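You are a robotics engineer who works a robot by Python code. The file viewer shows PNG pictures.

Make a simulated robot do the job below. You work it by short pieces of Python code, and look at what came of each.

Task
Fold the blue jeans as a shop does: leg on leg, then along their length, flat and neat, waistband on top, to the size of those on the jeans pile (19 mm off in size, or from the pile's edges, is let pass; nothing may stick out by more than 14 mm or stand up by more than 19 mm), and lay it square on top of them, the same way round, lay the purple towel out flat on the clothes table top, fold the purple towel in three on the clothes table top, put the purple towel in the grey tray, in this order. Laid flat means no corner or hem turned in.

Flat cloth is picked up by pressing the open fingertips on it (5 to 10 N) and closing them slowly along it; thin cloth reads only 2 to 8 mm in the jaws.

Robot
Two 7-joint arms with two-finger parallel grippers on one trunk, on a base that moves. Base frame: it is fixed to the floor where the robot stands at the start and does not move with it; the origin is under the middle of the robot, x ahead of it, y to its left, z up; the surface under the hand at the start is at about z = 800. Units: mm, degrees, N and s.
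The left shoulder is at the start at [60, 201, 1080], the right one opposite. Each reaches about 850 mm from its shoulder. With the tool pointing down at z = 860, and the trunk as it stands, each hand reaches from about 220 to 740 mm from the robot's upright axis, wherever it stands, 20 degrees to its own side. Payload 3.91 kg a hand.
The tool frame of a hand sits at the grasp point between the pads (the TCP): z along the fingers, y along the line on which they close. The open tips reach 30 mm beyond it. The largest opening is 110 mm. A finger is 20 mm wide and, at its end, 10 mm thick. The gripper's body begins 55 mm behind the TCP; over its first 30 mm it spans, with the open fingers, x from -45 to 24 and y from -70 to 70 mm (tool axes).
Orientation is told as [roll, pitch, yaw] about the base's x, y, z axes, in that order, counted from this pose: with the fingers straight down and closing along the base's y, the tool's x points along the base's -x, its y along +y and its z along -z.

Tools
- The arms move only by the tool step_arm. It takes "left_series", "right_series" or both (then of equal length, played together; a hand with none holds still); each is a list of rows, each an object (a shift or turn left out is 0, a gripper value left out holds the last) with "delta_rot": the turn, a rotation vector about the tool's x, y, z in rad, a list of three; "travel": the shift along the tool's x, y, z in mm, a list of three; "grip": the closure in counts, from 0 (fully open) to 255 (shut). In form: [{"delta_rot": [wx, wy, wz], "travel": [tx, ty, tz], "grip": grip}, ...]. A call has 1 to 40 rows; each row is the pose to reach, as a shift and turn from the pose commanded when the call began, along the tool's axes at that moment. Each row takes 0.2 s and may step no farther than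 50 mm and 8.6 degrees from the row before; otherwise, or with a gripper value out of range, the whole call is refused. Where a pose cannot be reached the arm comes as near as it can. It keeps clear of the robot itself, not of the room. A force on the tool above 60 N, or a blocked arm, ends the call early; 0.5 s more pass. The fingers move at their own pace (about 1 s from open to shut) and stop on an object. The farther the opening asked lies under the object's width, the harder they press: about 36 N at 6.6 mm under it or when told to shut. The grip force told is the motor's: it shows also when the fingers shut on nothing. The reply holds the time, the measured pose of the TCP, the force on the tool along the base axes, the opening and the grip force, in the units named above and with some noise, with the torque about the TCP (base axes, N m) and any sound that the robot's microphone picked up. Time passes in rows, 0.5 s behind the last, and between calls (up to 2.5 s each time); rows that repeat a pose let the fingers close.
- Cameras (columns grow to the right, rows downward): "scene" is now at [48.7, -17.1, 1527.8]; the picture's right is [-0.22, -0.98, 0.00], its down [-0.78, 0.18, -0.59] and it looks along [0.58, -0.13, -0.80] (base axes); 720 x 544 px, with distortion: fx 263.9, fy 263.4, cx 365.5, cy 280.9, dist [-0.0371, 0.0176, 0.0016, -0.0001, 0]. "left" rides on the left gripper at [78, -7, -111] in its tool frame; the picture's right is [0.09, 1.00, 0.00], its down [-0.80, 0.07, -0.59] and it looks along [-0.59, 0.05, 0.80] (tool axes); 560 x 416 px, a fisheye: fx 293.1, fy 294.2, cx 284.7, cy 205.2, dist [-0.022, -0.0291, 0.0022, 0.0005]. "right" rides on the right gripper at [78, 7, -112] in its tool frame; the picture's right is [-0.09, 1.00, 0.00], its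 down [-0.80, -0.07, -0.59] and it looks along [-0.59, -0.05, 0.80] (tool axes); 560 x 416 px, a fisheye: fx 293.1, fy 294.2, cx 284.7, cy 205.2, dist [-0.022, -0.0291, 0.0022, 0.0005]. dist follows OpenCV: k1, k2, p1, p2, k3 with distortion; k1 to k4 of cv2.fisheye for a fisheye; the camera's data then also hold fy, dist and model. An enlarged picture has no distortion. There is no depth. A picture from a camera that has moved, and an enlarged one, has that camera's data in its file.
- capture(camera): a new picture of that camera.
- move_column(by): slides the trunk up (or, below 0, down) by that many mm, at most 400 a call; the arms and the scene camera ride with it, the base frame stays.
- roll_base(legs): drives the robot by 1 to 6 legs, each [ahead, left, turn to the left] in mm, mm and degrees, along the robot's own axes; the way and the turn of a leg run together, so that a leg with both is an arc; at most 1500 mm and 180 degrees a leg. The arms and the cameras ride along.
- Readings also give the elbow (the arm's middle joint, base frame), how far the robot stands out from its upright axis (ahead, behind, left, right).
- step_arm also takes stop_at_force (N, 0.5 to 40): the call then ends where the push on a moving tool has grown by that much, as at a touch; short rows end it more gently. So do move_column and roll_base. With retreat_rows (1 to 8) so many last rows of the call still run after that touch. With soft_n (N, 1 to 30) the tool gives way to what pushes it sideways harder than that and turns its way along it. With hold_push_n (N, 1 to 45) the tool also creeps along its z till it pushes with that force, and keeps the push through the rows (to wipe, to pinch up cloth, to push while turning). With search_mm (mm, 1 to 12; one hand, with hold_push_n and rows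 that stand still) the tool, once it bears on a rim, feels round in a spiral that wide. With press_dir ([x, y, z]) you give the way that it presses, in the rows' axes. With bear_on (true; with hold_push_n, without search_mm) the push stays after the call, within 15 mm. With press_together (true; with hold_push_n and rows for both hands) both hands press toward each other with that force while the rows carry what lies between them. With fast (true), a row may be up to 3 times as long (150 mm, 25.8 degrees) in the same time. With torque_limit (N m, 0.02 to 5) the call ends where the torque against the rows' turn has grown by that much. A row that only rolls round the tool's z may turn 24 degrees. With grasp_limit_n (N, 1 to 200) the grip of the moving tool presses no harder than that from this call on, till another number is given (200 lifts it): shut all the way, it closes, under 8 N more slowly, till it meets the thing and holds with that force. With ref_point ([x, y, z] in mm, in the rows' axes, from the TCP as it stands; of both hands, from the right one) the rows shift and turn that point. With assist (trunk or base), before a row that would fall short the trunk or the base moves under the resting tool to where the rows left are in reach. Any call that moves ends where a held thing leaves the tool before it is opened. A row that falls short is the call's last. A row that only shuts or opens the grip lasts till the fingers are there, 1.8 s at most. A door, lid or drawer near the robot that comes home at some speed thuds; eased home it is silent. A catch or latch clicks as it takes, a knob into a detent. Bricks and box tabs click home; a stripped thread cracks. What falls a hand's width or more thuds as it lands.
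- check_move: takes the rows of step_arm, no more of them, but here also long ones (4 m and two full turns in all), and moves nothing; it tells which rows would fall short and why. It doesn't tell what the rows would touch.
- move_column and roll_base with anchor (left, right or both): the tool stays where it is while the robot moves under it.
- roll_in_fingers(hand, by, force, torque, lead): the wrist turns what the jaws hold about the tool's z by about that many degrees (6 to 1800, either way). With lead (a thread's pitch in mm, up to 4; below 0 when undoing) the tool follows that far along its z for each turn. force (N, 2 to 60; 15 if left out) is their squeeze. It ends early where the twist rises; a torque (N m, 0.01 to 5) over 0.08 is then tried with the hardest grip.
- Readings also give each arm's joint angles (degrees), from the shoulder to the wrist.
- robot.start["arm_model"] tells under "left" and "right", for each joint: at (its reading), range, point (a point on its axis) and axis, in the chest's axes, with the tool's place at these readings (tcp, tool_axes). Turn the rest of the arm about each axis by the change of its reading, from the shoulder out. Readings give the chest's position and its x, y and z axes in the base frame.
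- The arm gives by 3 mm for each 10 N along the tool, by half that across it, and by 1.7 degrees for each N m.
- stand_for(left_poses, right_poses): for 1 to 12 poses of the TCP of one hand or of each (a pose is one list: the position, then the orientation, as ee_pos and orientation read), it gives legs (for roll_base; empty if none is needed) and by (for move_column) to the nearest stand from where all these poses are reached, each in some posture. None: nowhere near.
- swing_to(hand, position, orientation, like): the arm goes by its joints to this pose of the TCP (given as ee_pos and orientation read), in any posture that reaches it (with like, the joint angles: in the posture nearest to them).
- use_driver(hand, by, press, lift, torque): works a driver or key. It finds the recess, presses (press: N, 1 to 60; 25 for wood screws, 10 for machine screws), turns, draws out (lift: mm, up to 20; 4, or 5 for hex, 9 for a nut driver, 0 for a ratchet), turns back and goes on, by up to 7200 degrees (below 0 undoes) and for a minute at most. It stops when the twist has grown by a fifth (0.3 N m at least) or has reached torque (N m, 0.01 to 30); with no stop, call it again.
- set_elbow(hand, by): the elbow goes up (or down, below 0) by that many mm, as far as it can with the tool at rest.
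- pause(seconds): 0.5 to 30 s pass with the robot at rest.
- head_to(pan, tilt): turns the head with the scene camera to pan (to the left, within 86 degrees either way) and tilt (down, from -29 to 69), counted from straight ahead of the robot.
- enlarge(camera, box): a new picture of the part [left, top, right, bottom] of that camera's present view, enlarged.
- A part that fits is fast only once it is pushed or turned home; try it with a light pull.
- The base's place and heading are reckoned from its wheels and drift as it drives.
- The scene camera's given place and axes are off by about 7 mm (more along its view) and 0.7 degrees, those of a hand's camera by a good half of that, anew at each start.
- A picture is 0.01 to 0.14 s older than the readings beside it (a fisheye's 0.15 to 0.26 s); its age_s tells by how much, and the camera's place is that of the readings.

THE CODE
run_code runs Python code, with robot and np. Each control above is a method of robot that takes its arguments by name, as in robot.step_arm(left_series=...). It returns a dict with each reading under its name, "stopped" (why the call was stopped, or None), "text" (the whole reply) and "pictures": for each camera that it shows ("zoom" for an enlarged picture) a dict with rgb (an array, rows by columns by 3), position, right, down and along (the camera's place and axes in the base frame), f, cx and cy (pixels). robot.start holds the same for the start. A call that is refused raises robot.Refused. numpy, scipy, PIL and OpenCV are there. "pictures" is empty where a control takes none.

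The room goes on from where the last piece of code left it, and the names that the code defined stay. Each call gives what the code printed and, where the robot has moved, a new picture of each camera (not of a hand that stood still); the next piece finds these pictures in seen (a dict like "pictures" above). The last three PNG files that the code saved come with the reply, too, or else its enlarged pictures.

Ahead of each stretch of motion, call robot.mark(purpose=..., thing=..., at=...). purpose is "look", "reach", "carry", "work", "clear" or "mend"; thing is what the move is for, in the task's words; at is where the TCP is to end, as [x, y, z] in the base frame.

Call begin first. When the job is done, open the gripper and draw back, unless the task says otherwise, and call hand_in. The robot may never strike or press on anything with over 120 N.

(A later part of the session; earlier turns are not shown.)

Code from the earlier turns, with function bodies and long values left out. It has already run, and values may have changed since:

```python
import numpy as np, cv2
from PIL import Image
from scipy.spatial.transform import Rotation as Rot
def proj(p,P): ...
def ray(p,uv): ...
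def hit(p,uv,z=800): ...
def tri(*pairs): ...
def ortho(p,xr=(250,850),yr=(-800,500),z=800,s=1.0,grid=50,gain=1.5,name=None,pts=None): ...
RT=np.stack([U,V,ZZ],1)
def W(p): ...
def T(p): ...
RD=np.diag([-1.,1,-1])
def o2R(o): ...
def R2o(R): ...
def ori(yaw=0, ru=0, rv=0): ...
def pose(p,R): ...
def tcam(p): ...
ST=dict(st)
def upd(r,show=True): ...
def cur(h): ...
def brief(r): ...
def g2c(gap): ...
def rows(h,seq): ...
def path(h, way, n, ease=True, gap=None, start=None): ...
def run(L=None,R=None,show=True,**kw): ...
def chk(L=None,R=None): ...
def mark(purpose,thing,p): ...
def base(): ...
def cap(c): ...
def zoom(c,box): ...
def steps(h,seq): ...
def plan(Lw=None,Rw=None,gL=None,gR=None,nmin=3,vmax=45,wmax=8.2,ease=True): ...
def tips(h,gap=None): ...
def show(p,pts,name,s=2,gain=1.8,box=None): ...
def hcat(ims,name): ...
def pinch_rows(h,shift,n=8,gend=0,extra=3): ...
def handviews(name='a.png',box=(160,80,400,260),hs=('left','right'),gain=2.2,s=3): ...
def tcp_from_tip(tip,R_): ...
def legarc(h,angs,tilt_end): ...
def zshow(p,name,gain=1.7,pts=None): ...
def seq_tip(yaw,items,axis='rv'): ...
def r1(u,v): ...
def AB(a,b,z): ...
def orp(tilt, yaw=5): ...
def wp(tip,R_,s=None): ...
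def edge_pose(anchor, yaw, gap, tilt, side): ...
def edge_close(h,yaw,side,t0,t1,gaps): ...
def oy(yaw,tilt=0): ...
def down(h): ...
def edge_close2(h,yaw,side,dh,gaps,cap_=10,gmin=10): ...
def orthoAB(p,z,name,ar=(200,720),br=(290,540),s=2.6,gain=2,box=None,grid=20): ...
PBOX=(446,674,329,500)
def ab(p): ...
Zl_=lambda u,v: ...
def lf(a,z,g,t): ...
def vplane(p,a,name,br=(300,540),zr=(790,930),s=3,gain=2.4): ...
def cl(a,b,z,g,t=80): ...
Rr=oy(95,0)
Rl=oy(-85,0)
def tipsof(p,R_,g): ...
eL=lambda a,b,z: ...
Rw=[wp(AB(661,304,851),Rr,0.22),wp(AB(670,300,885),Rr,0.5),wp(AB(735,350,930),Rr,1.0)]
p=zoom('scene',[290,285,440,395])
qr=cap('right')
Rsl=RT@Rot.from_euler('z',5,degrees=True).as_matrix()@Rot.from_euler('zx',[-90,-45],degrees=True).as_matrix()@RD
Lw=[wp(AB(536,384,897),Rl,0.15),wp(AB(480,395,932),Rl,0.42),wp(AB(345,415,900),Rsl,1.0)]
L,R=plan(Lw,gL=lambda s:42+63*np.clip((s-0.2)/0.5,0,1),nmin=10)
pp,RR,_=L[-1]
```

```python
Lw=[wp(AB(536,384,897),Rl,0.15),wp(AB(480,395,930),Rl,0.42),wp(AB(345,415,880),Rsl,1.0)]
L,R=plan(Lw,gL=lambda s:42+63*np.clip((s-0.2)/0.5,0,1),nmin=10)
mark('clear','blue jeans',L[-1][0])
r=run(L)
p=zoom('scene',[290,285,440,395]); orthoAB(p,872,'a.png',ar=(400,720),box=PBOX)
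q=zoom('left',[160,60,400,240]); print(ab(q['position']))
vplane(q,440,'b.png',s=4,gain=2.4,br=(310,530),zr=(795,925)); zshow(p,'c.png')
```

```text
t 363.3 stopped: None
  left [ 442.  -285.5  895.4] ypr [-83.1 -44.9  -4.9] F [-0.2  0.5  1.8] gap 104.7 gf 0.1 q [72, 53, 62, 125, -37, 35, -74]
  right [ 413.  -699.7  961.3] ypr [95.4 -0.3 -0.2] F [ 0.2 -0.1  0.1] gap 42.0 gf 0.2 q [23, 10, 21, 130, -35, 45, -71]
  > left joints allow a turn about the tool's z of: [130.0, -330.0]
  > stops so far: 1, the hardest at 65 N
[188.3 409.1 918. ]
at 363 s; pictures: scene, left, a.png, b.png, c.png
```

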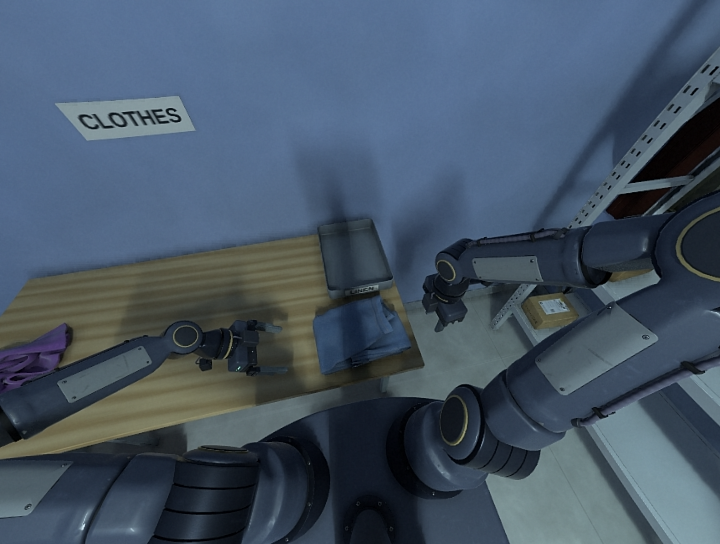

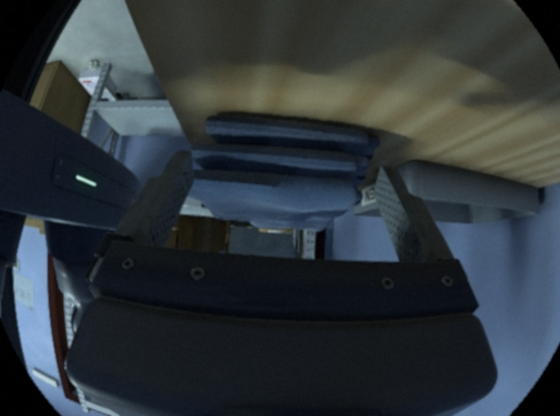

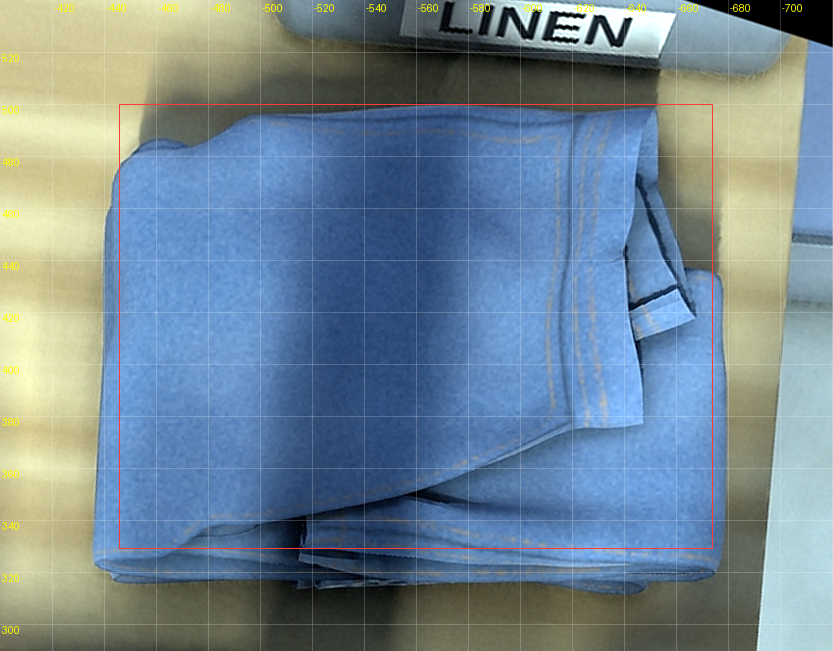

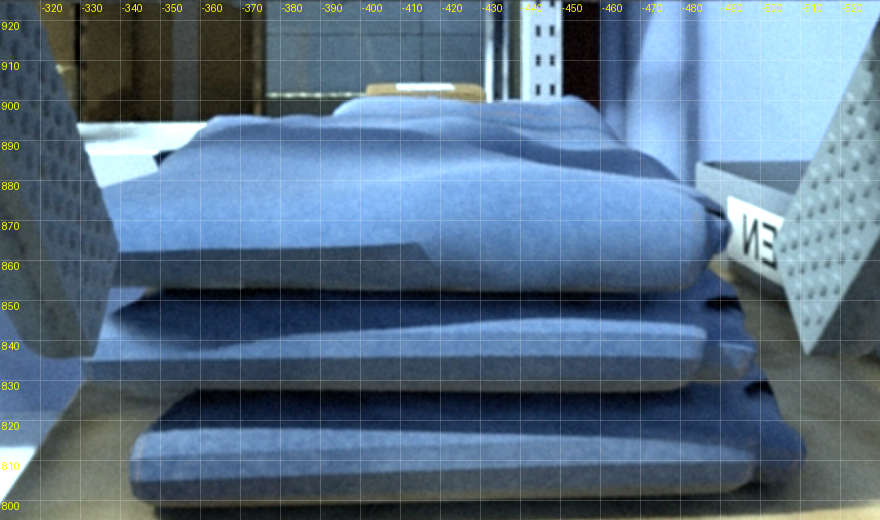

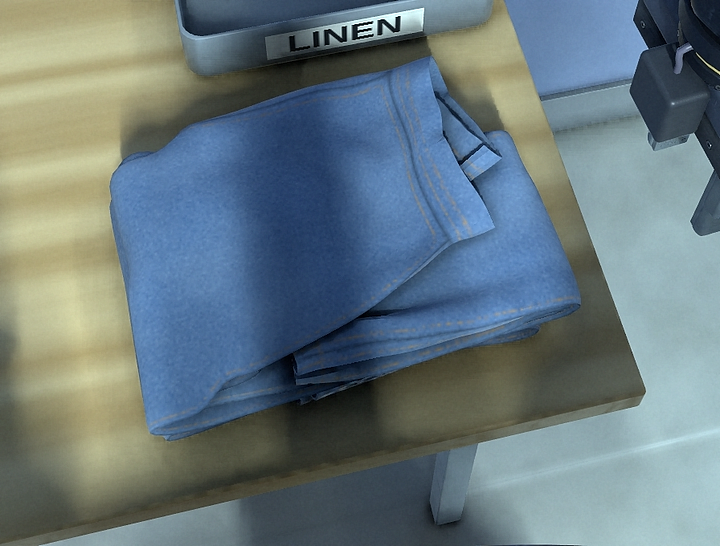

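```python
p=zoom('scene',[0,300,120,420]); zshow(p,'a.png',1.8)
print({k:ST[k] for k in ST if 'elbow' in k}); print(T(ST['left_elbow']) if 'left_elbow' in ST else None)
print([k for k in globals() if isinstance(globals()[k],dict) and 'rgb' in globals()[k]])
print(robot.start['pictures'].keys())
```

```text
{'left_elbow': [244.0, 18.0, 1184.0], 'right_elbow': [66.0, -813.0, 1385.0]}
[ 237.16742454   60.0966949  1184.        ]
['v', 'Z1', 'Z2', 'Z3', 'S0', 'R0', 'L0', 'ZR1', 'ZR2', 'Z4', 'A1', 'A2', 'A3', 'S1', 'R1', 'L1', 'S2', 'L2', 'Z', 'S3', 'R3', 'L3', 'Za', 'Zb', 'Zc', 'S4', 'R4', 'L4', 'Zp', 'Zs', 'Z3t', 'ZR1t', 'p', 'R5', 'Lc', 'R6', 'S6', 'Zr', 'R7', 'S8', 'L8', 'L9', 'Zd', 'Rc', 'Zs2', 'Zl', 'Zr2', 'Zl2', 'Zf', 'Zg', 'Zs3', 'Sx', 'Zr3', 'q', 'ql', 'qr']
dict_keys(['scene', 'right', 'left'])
at 363 s; pictures: a.png
```

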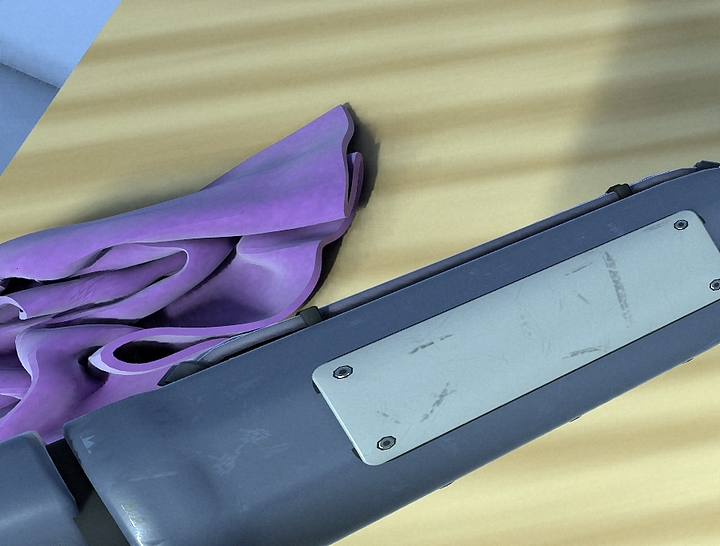

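```python
ims=[]
for k in ['Z1','Z2','Z3','Z4','A1','A2','A3','Z3t']:
    q=globals()[k]; print(k,np.round(q['position']),np.round(q['along'],2),q['rgb'].shape)
    ims.append(show(q,None,None,0.45,1.6))
hcat(ims[:4],'a.png'); hcat(ims[4:],'b.png')
S=tcam(robot.start['pictures']['scene']); zshow(S,'c.png')
```

```text
Z1 [  49.  -17. 1528.] [ 0.58 -0.13 -0.8 ] (546, 720, 3)
Z2 [  49.  -17. 1528.] [ 0.58 -0.13 -0.8 ] (546, 720, 3)
Z3 [  49.  -17. 1528.] [ 0.58 -0.13 -0.8 ] (546, 720, 3)
Z4 [  49.  -17. 1528.] [ 0.58 -0.13 -0.8 ] (546, 720, 3)
A1 [ 276. -123. 1219.] [ 0.59 -0.05 -0.8 ] (560, 560, 3)
A2 [ 326.  182. 1153.] [ 0.59  0.05 -0.8 ] (560, 560, 3)
A3 [  49.  -17. 1528.] [ 0.58 -0.13 -0.8 ] (546, 720, 3)
Z3t [  51.   -8. 1528.] [ 0.59 -0.03 -0.8 ] (546, 720, 3)
at 363 s; pictures: a.png, b.png, c.png
```

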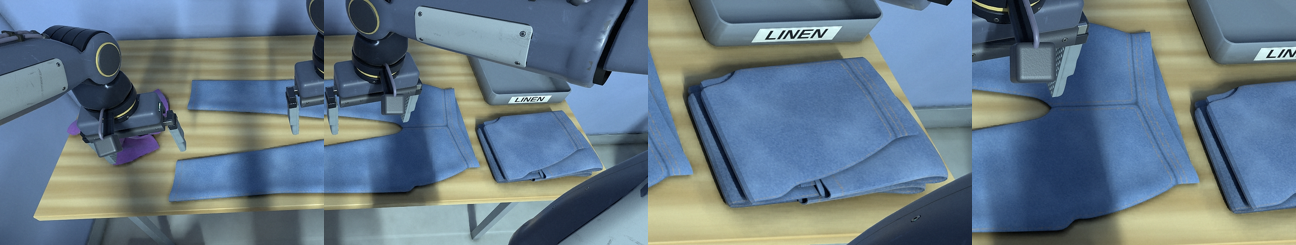

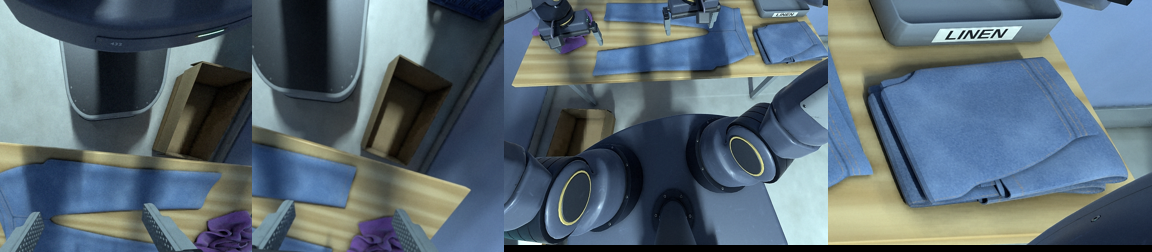

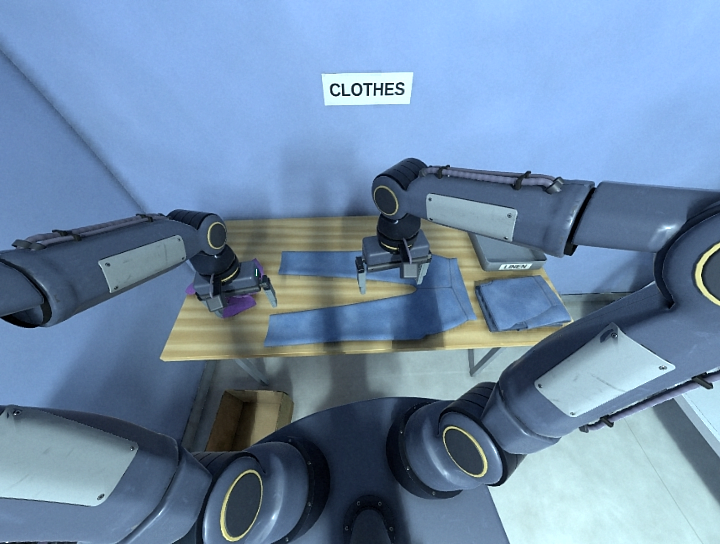

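```python
Lw=[wp([600,-190,1030],oy(-30,0))]
Rw=[wp([500,-690,1000],oy(45,0))]
L,R=plan(Lw,Rw,gL=80,gR=80,nmin=10); chk(L,R); print(len(L))
mark('reach','purple towel',L[-1][0]+[0,513,0])
r=run(L,R); print(T(ST['left_elbow']),T(ST['right_elbow']))
T1=zoom('scene',[0,310,110,420]); zshow(T1,'a.png',1.8)
```

```text
every row is in reach
15
t 367.4 stopped: None
  left [ 600.4 -190.8 1060.4] ypr [-29.9   0.    0.2] F [ 0.1 -0.4  0.2] gap 79.8 gf 0.0 q [26, 32, 40, 83, -41, 80, -8]
  right [ 500.3 -690.5 1030. ] ypr [44.8  0.3 -0. ] F [0.3 0.2 0.2] gap 80.1 gf 0.1 q [12, 15, 18, 108, -28, 62, -26]
  > left joints allow a turn about the tool's z of: [180.0, -200.0]
  > right joints allow a turn about the tool's z of: [210.0, -180.0]
  > stops so far: 1, the hardest at 65 N
[ 313.43984659  -78.76841099 1323.        ] [ 237.51348006 -782.64637403 1381.        ]
at 367 s; pictures: scene, right, left, a.png
```

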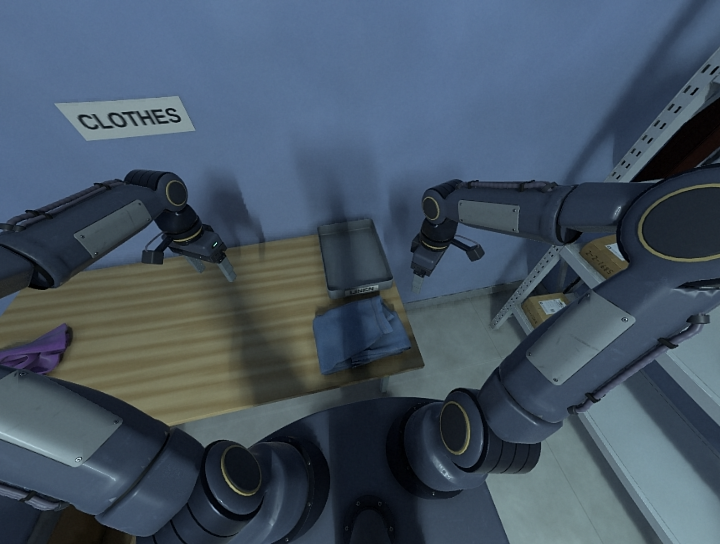

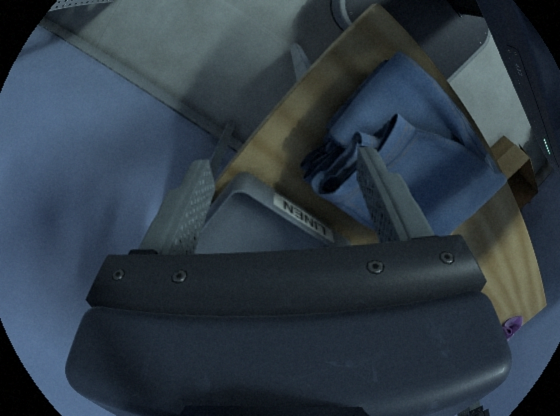

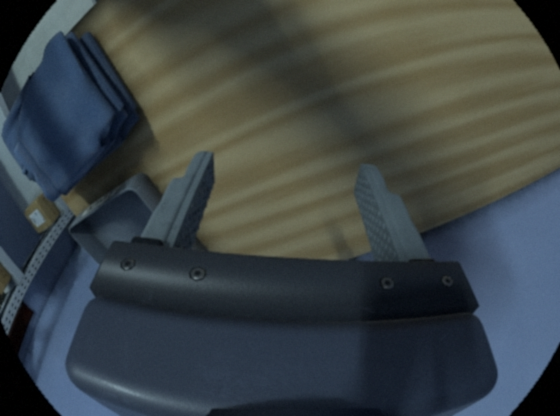

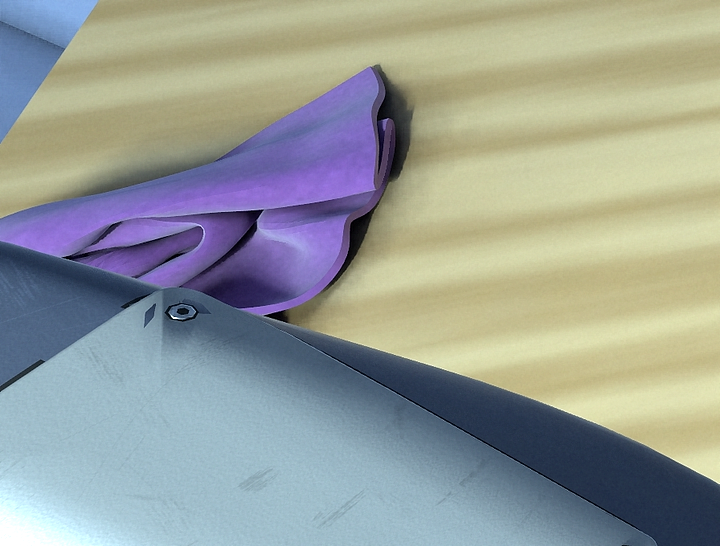

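```python
mark('reach','purple towel',[600,353,1060])
r=upd(robot.roll_base(legs=[[0,543,0]])); print(base())
r=upd(robot.head_to(pan=12,tilt=55),False)
S=cap('scene'); 
uv=proj(S,np.array([[440,620,800],[730,620,800],[730,320,800],[440,320,800]])); print(uv)
c=uv.mean(0); T2=zoom('scene',[c[0]-75,c[1]-57,c[0]+75,c[1]+57]); zshow(T2,'a.png',1.8)
TL1=cap('left'); ortho(TL1,xr=(400,760),yr=(280,660),z=820,s=2.2,name='b.png',gain=2.2,grid=20)
```

```text
t 374.7 stopped: stopped in leg 1: the robot was blocked (the scanner: something stands in the base's way); the commanded pose is now the measured one
  left [ 591.1  319.6 1060.4] ypr [-28.8   0.    0.2] F [-0.  -0.4  0.1] gap 79.8 gf 0.0 q [26, 32, 40, 83, -41, 80, -9]
  right [ 501.  -182.  1029.8] ypr [46.   0.1  0.1] F [ 0.3 -0.   0.2] gap 80.1 gf 0.0 q [12, 15, 18, 108, -28, 62, -26]
  > stops so far: 2, the hardest at 65 N
  > stopped in leg 1: the robot was blocked (the scanner: something stands in the base's way); the commanded pose is now the measured one
(array([87.5, 49.6]), 1.0999999999999996)
[[218.80743117 302.2853062 ]
 [259.46394801 238.18118377]
 [334.74620481 251.44126485]
 [306.80868274 321.79642258]]
at 376 s; pictures: scene, right, left, a.png, b.png
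```

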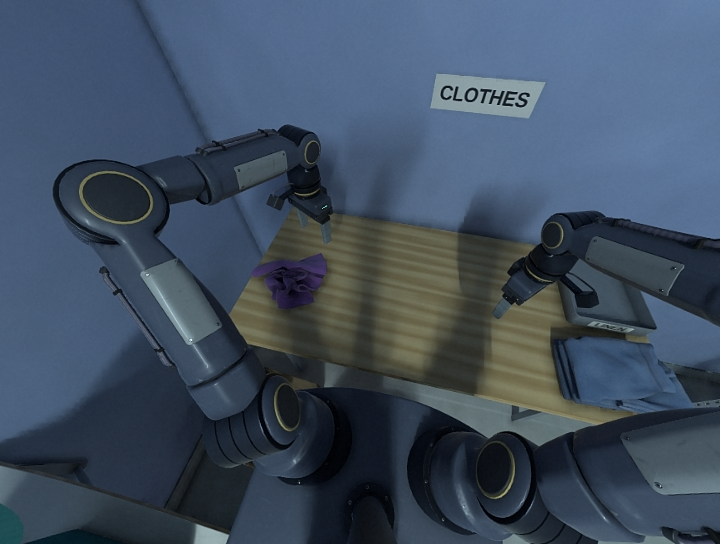

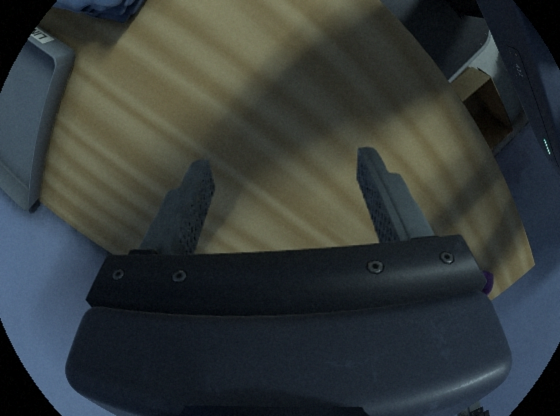

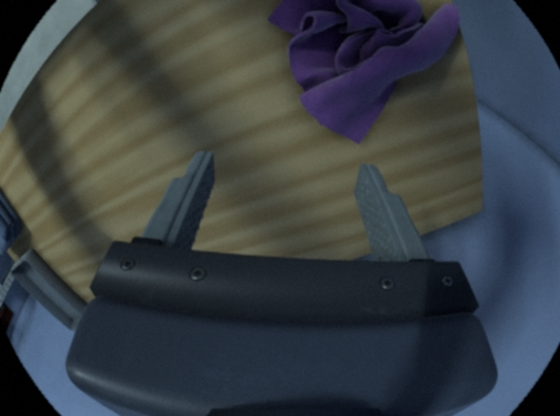

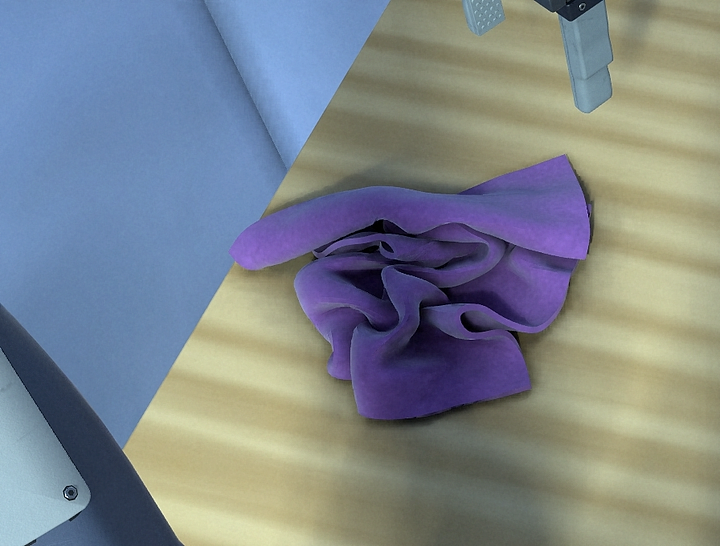

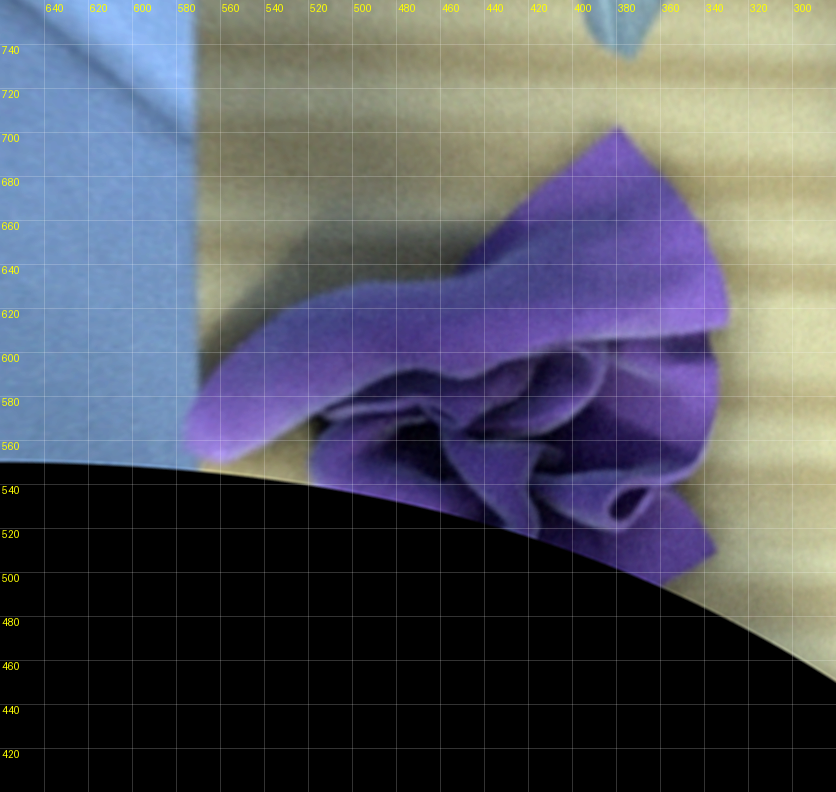

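```python
T3=zoom('scene',[c[0]-40,c[1]-38,c[0]+60,c[1]+38]); zshow(T3,'a.png',2.4)
TL2=zoom('left',[250,0,470,170]); zshow(TL2,'b.png',2.6)
ortho(T3,xr=(420,740),yr=(290,620),z=805,s=2.6,name='c.png',gain=2.4,grid=20)
```

```text
at 376 s; pictures: a.png, b.png, c.png
```

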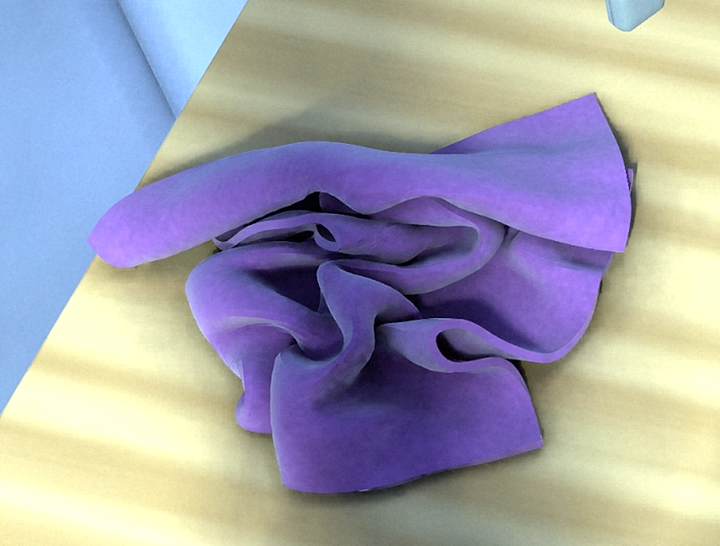

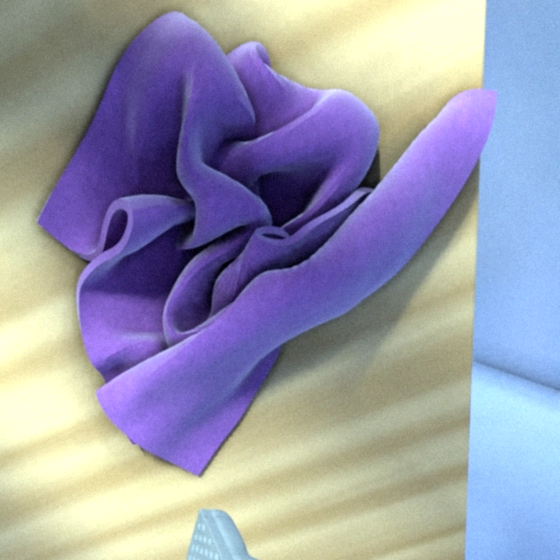

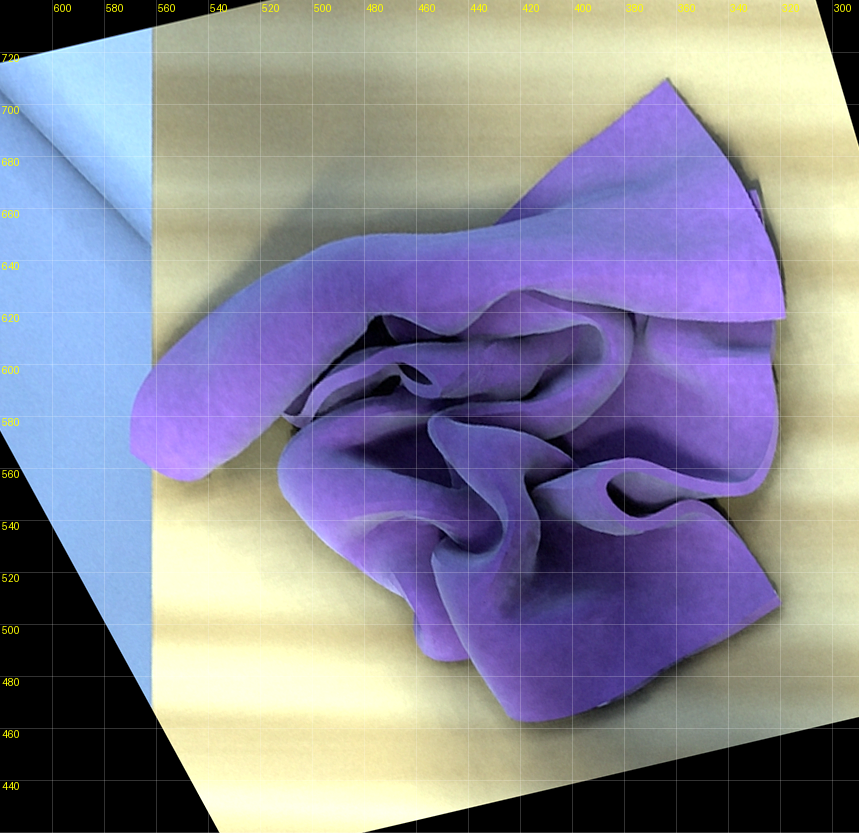

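```python
def tipsT(p,R_,g):
    Rt=RT.T@R_
    return np.array([np.round(p+Rt@np.array([0,s*g/2,30]),0) for s in(-1,1)])
def dirv(az): return np.array([np.cos(np.radians(az)),np.sin(np.radians(az)),0])
# corners from the left camera
uv1=proj(TL1,np.array([[703,379,820.],[510,335,820.]])); print(hit(TL1,uv1,805))
print(tri((TL2,[200,476]),(T3,[595,93])),tri((TL2,[38,222]),(T3,[542,443])))
C1=np.array([712,382,803.]); C2=np.array([509,335,803.])
aL=C1+14*dirv(-141)+38*dirv(129); aR=C2+14*dirv(28)+33*dirv(118)
hL=edge_pose(aL+[0,0,55],-141,54,2,1); hR=edge_pose(aR+[0,0,55],28,50,2,-1)
print(tipsT(*hL,54),tipsT(*hR,50))
Rw=[wp([490,200,950],oy(34,0),0.62),hR+(1.0,)]
L,R=plan([hL],Rw,gL=54,gR=50,nmin=10); print(len(L)); chk(L,R)
print(robot.start['arm_model']['left'])
```

```text
[[710.84927941 380.16028309 805.        ]
 [509.59960129 334.2990148  805.        ]]
(array([741.8, 383.7, 759.2]), array([4.3, 4.3])) (array([513.1, 329.2, 791.6]), array([5.3, 5.3]))
[[677. 403. 858.]
 [711. 361. 856.]] [[529. 327. 856.]
 [506. 371. 858.]]
24
every row is in reach
{'at': [-11.87, 15.37, -0.35, 108.26, -22.18, 62.41, 22.93], 'range': [[-129.0, 129.0], [-84.0, 118.0], [-147.0, 147.0], [2.0, 152.0], [-164.0, 164.0], [-115.0, 115.0], [-172.0, 172.0]], 'point': [[58.7, 146.2, -150.9], [58.5, 201.3, 0.3], [84.7, 229.7, 94.1], [145.8, 295.7, 312.9], [227.3, 261.3, 266.7], [400.6, 188.0, 168.6], [400.6, 188.0, 98.6]], 'axis': [[-0.0013, 0.3428, 0.9394], [0.2062, 0.9193, -0.3352], [-0.2582, -0.2793, -0.9249], [0.2004, 0.921, -0.3341], [-0.8166, 0.3455, 0.4625], [0.39, 0.9208, 0.0007], [-0.0011, -0.0003, 1.0]], 'slides': [False, False, False, False, False, False, False], 'tcp': [400.8, 188.0, -36.4], 'tool_axes': [[-1.0, 0.0004, -0.0011], [0.0004, 1.0, 0.0003], [0.0011, 0.0003, -1.0]]}
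at 376 s; pictures: scene
```

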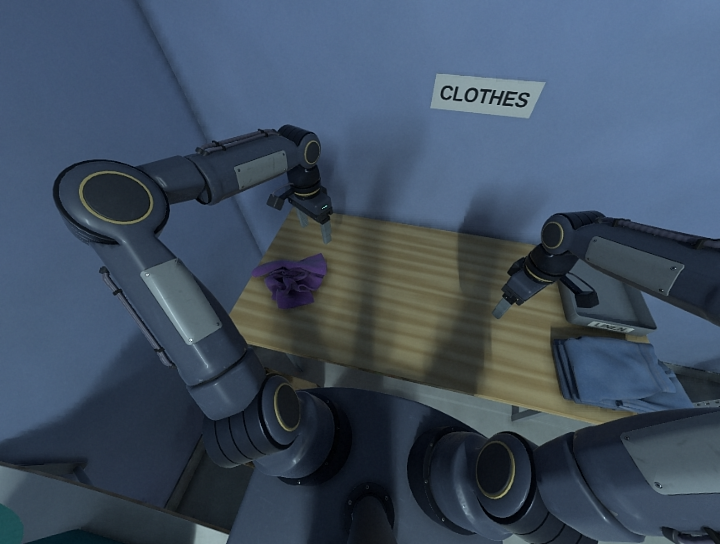

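```python
mark('reach','purple towel',hL[0])
r=run(L,R); print(T(ST['left_elbow']),T(ST['right_elbow']))
def fp(h,z=803):
    t=tips(h); t[:,2]=z; return t
ql=cap('left'); qr=cap('right')
ortho(ql,xr=(620,780),yr=(300,460),z=804,s=3.5,name='a.png',gain=2.2,grid=10,pts=fp('left'))
ortho(qr,xr=(430,590),yr=(280,440),z=804,s=3.5,name='b.png',gain=2.6,grid=10,pts=fp('right'))
hcat([Image.open('a.png').copy(),Image.open('b.png').copy()],'a.png')
```

```text
t 381.9 stopped: None
  left [695.4 380.5 886.9] ypr [-140.8    1.6    1. ] F [ 0.1 -0.4  0.2] gap 53.8 gf 0.1 q [30, 64, 46, 59, -64, 78, -126]
  right [518.  346.4 887. ] ypr [27.9  1.8  1.1] F [ 0.3 -0.   0.2] gap 50.1 gf 0.0 q [-45, 87, 18, 39, -31, 72, 36]
  > left joints allow a turn about the tool's z of: [40.0, -330.0]
  > right joints allow a turn about the tool's z of: [150.0, -210.0]
  > stops so far: 2, the hardest at 65 N
[ 403.01291241  449.81617627 1168.        ] [ 386.85579876   69.22854158 1181.        ]
at 382 s; pictures: scene, right, left, b.png, a.png
```

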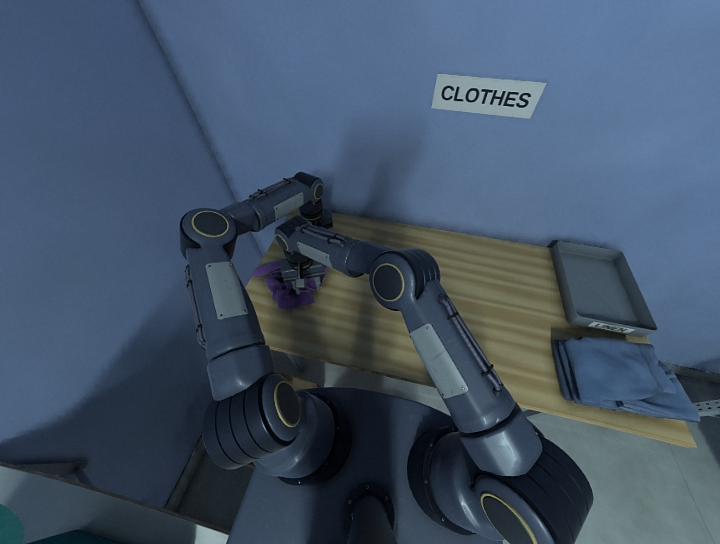

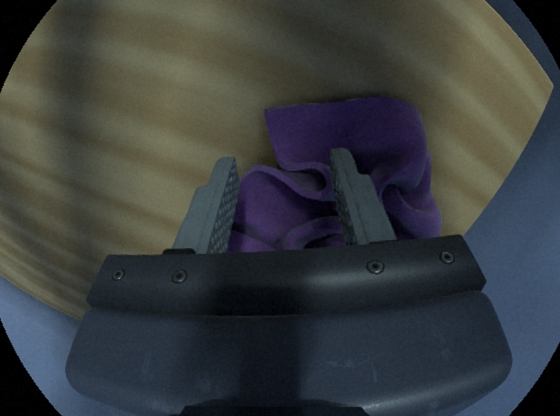

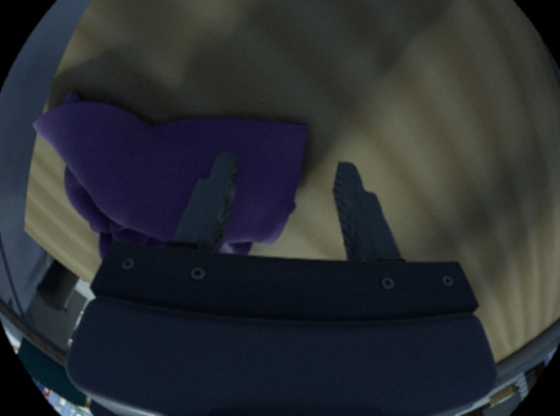

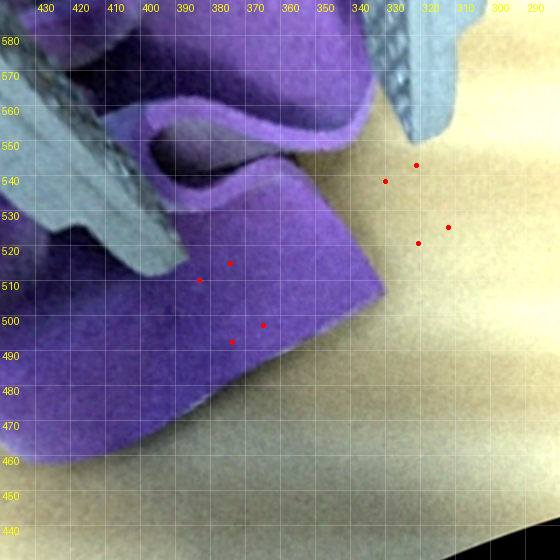

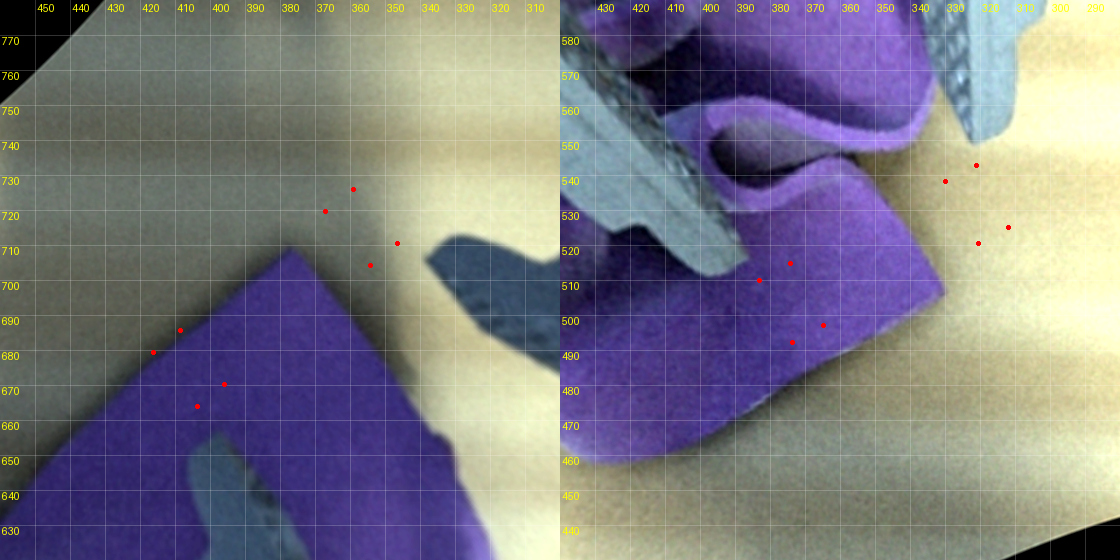

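```python
aL=np.array([709.5,377,803])+15*dirv(-139)+37*dirv(131); aR=np.array([506.5,330,803])+15*dirv(28)+36*dirv(118)
gL_=edge_pose(aL+[0,0,7],-139,52,2.3,1); gR_=edge_pose(aR+[0,0,7],28,50,2.3,-1)
print(tipsT(*gL_,52),tipsT(*gR_,50))
L,R=plan([gL_],[gR_],gL=52,gR=50,nmin=5)
mark('reach','purple towel',gL_[0])
r=run(L,R,show=False)
r=run([L[-1][:2]+(None,)]*6,[R[-1][:2]+(None,)]*6,hold_push_n=7)
print(tipsT(*cur('left'),52),tipsT(*cur('right'),50))
gaps=[47,42,37,32,27,22,18,14,10,0,0,0]
L=edge_close2('left',-139,1,2.3,gaps,cap_=7); R=edge_close2('right',28,-1,2.3,gaps,cap_=7)
mark('work','purple towel',L[-1][0])
r=run(L,R,hold_push_n=7)
handviews('a.png')
```

```text
[[674. 395. 810.]
 [708. 356. 808.]] [[526. 325. 808.]
 [503. 369. 810.]]
t 384.8 stopped: None
  left [691.2 374.9 831.8] ypr [-139.1    2.4    1.5] F [-1.  -0.4  7.5] gap 53.8 gf 0.6 q [31, 69, 44, 59, -68, 73, -122]
  right [515.1 346.  832.1] ypr [28.   2.3  1.2] F [-0.9 -1.1  6. ] gap 50.1 gf 0.2 q [-44, 91, 17, 40, -31, 67, 35]
  > left joints allow a turn about the tool's z of: [50.0, -330.0]
  > right joints allow a turn about the tool's z of: [150.0, -210.0]
  > stops so far: 2, the hardest at 65 N
[[673. 396. 803.]
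 [707. 357. 801.]] [[526. 325. 801.]
 [503. 369. 803.]]
t 387.6 stopped: None
  left [678.6 389.7 832.4] ypr [-138.9    4.5    3.8] F [ 1.3 -1.6  6.9] gap 4.5 gf 26.3 q [31, 68, 42, 61, -68, 75, -122]
  right [507.  361.9 832.6] ypr [28.2  5.9  3. ] F [ 0.7 -1.3  6.5] gap 5.0 gf 24.3 q [-44, 92, 18, 39, -29, 65, 35]
  > left joints allow a turn about the tool's z of: [50.0, -330.0]
  > right joints allow a turn about the tool's z of: [150.0, -210.0]
  > stops so far: 2, the hardest at 65 N
at 388 s; pictures: scene, right, left, a.png
```

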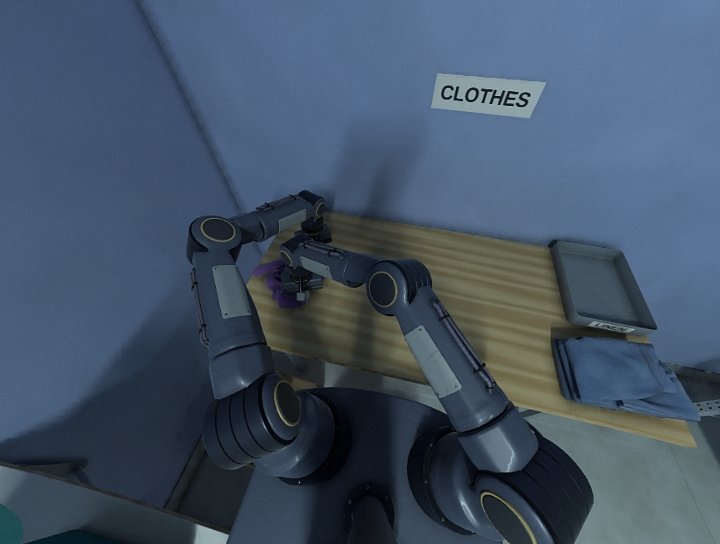

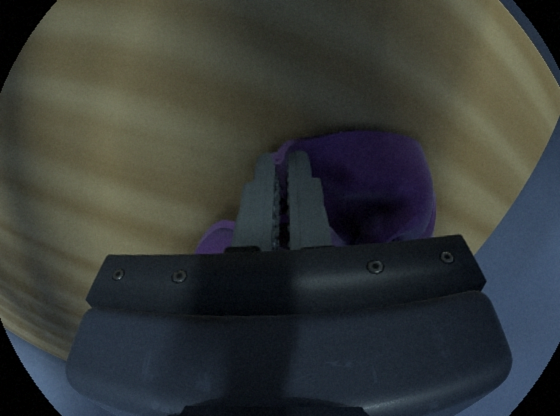

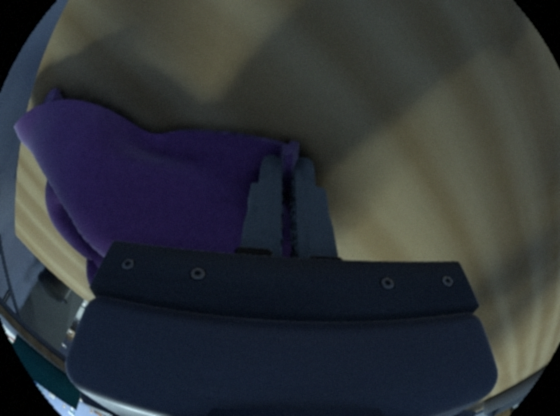

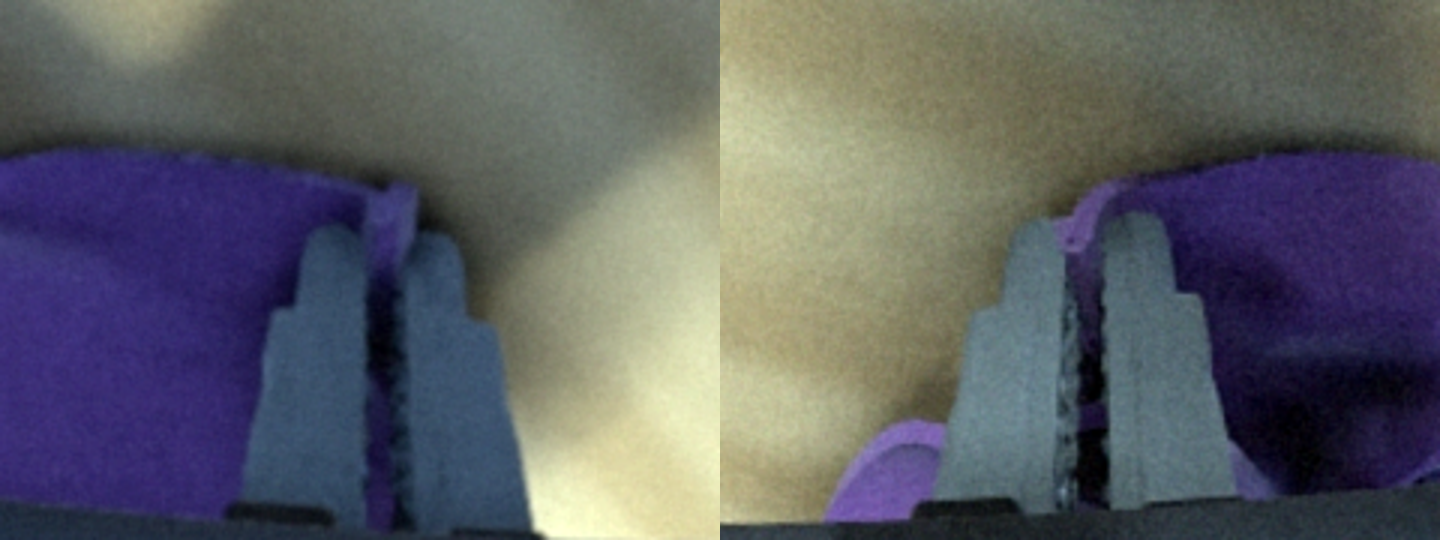

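```python
def pair(mid,az,sep,yL,yR,tl=0,tr=0):
    m=np.asarray(mid,float); d=dirv(az)*sep/2
    return wp(m+d,oy(yL,tl)),wp(m-d,oy(yR,tr))
ks=[(([592,365,870],14,185,-137,31),0.17),(([585,280,990],42,245,-122,50),0.48),(([560,130,1110],78,320,-98,80),0.8),(([540,50,1150],90,345,-90,90),1.0)]
Lw=[pair(*k)[0]+(s,) for k,s in ks]; Rw=[pair(*k)[1]+(s,) for k,s in ks]
L,R=plan(Lw,Rw,gL=0,gR=0,nmin=22); print(len(L)); chk(L,R)
print(np.round([np.linalg.norm(a[0]-b[0]) for a,b in zip(L,R)]))
```

```text
32
every row is in reach
[174. 175. 176. 177. 178. 179. 181. 183. 185. 188. 193. 200. 210. 222.
 236. 250. 262. 272. 284. 296. 308. 318. 326. 331. 336. 339. 341. 342.
 343. 344. 345. 345.]
at 388 s; pictures: scene
```

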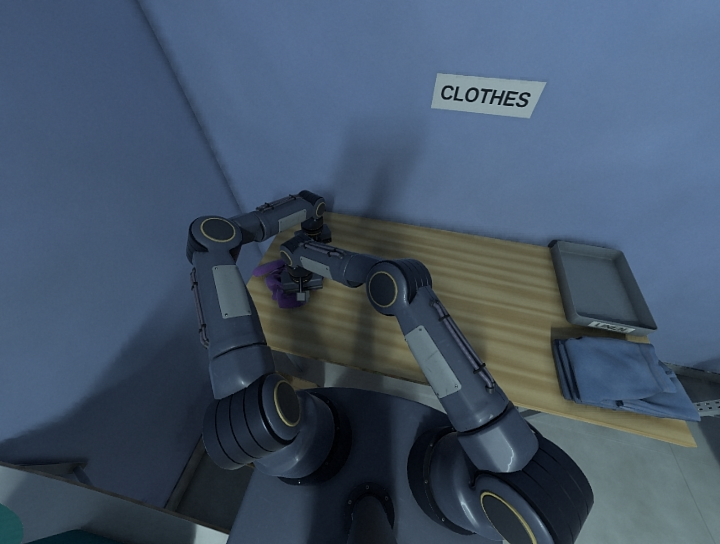

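```python
mark('carry','purple towel',L[-1][0])
r=run(L,R)
T4=zoom('scene',[270,140,570,400]); zshow(T4,'a.png',1.8)
```

```text
t 395.0 stopped: None
  left [ 542.   222.9 1177.6] ypr [-90.1   0.2   0.4] F [ 0.1 -0.8  0.1] gap 4.5 gf 25.1 q [16, 26, 53, 79, -37, 96, -56]
  right [ 539.6 -121.2 1177.8] ypr [90.1 -0.2 -0.1] F [ 0.4 -0.  -0.2] gap 4.5 gf 23.0 q [4, 18, 29, 82, -27, 91, -62]
  > left joints allow a turn about the tool's z of: [130.0, -240.0]
  > right joints allow a turn about the tool's z of: [240.0, -130.0]
  > stops so far: 2, the hardest at 65 N
at 395 s; pictures: scene, right, left, a.png
```

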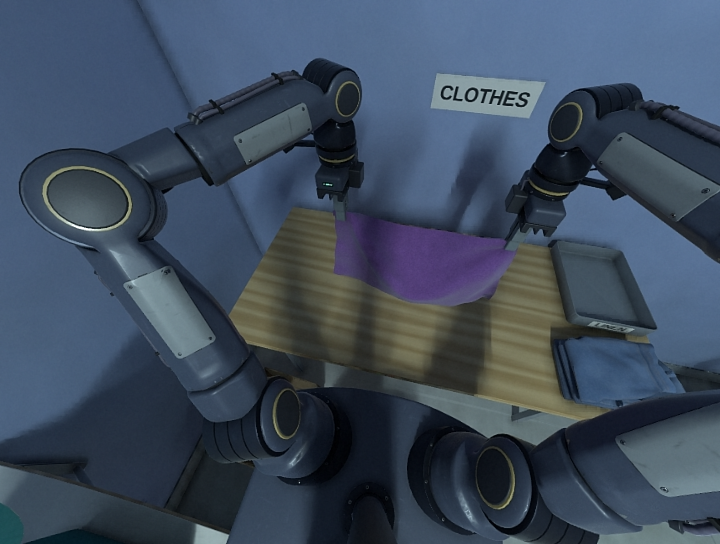

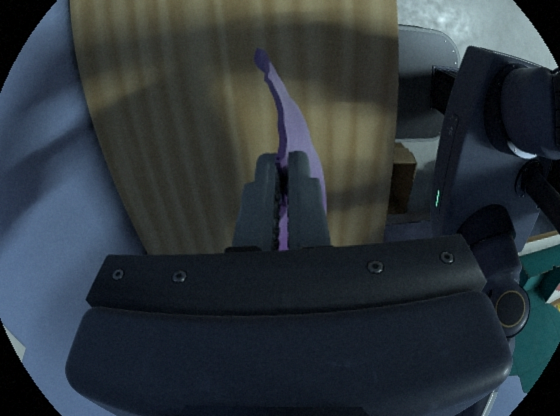

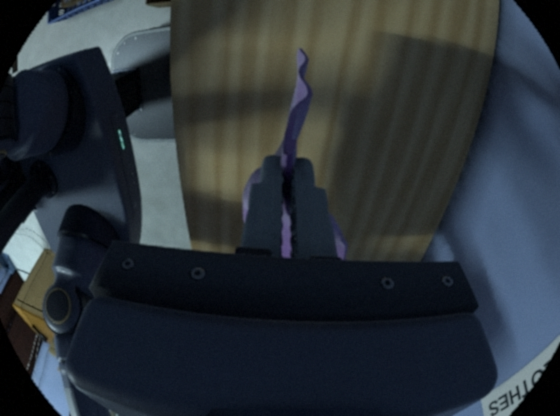

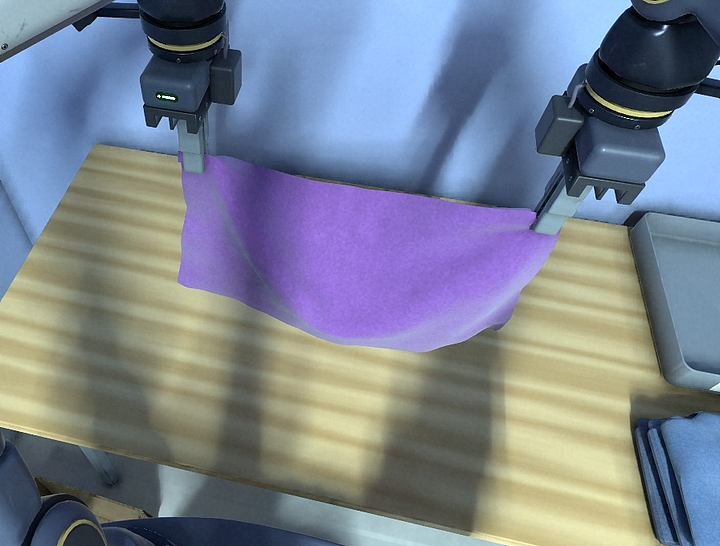

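```python
ql=zoom('left',[200,20,400,280]); qr=zoom('right',[190,20,390,280])
hcat([show(ql,None,None,1,2.2),show(qr,None,None,1,2.4)],'a.png')
l=cap('left'); r_=cap('right')
print(tri((T4,[180,286]),(l,[302,49])),tri((T4,[498,331]),(r_,[259,49])))
def uplane(p,u,name,vr=(-220,320),zr=(800,1200),s=1.7,gain=1.8):
    M=np.stack([[0,0,1.],[0,1.,0],[-1.,0,0]],1); q=dict(p)
    for k in('position','right','down','along'): q[k]=p[k]@M
    ortho(q,xr=zr,yr=vr,z=-u,s=s,name=name,grid=20,gain=gain)
uplane(T4,545,'b.png')
```

```text
(array([561.1, 263.4, 893.5]), array([2.3, 2.3])) (array([ 565.8, -167.8,  926.6]), array([1.9, 1.9]))
at 397 s; pictures: a.png, b.png
```

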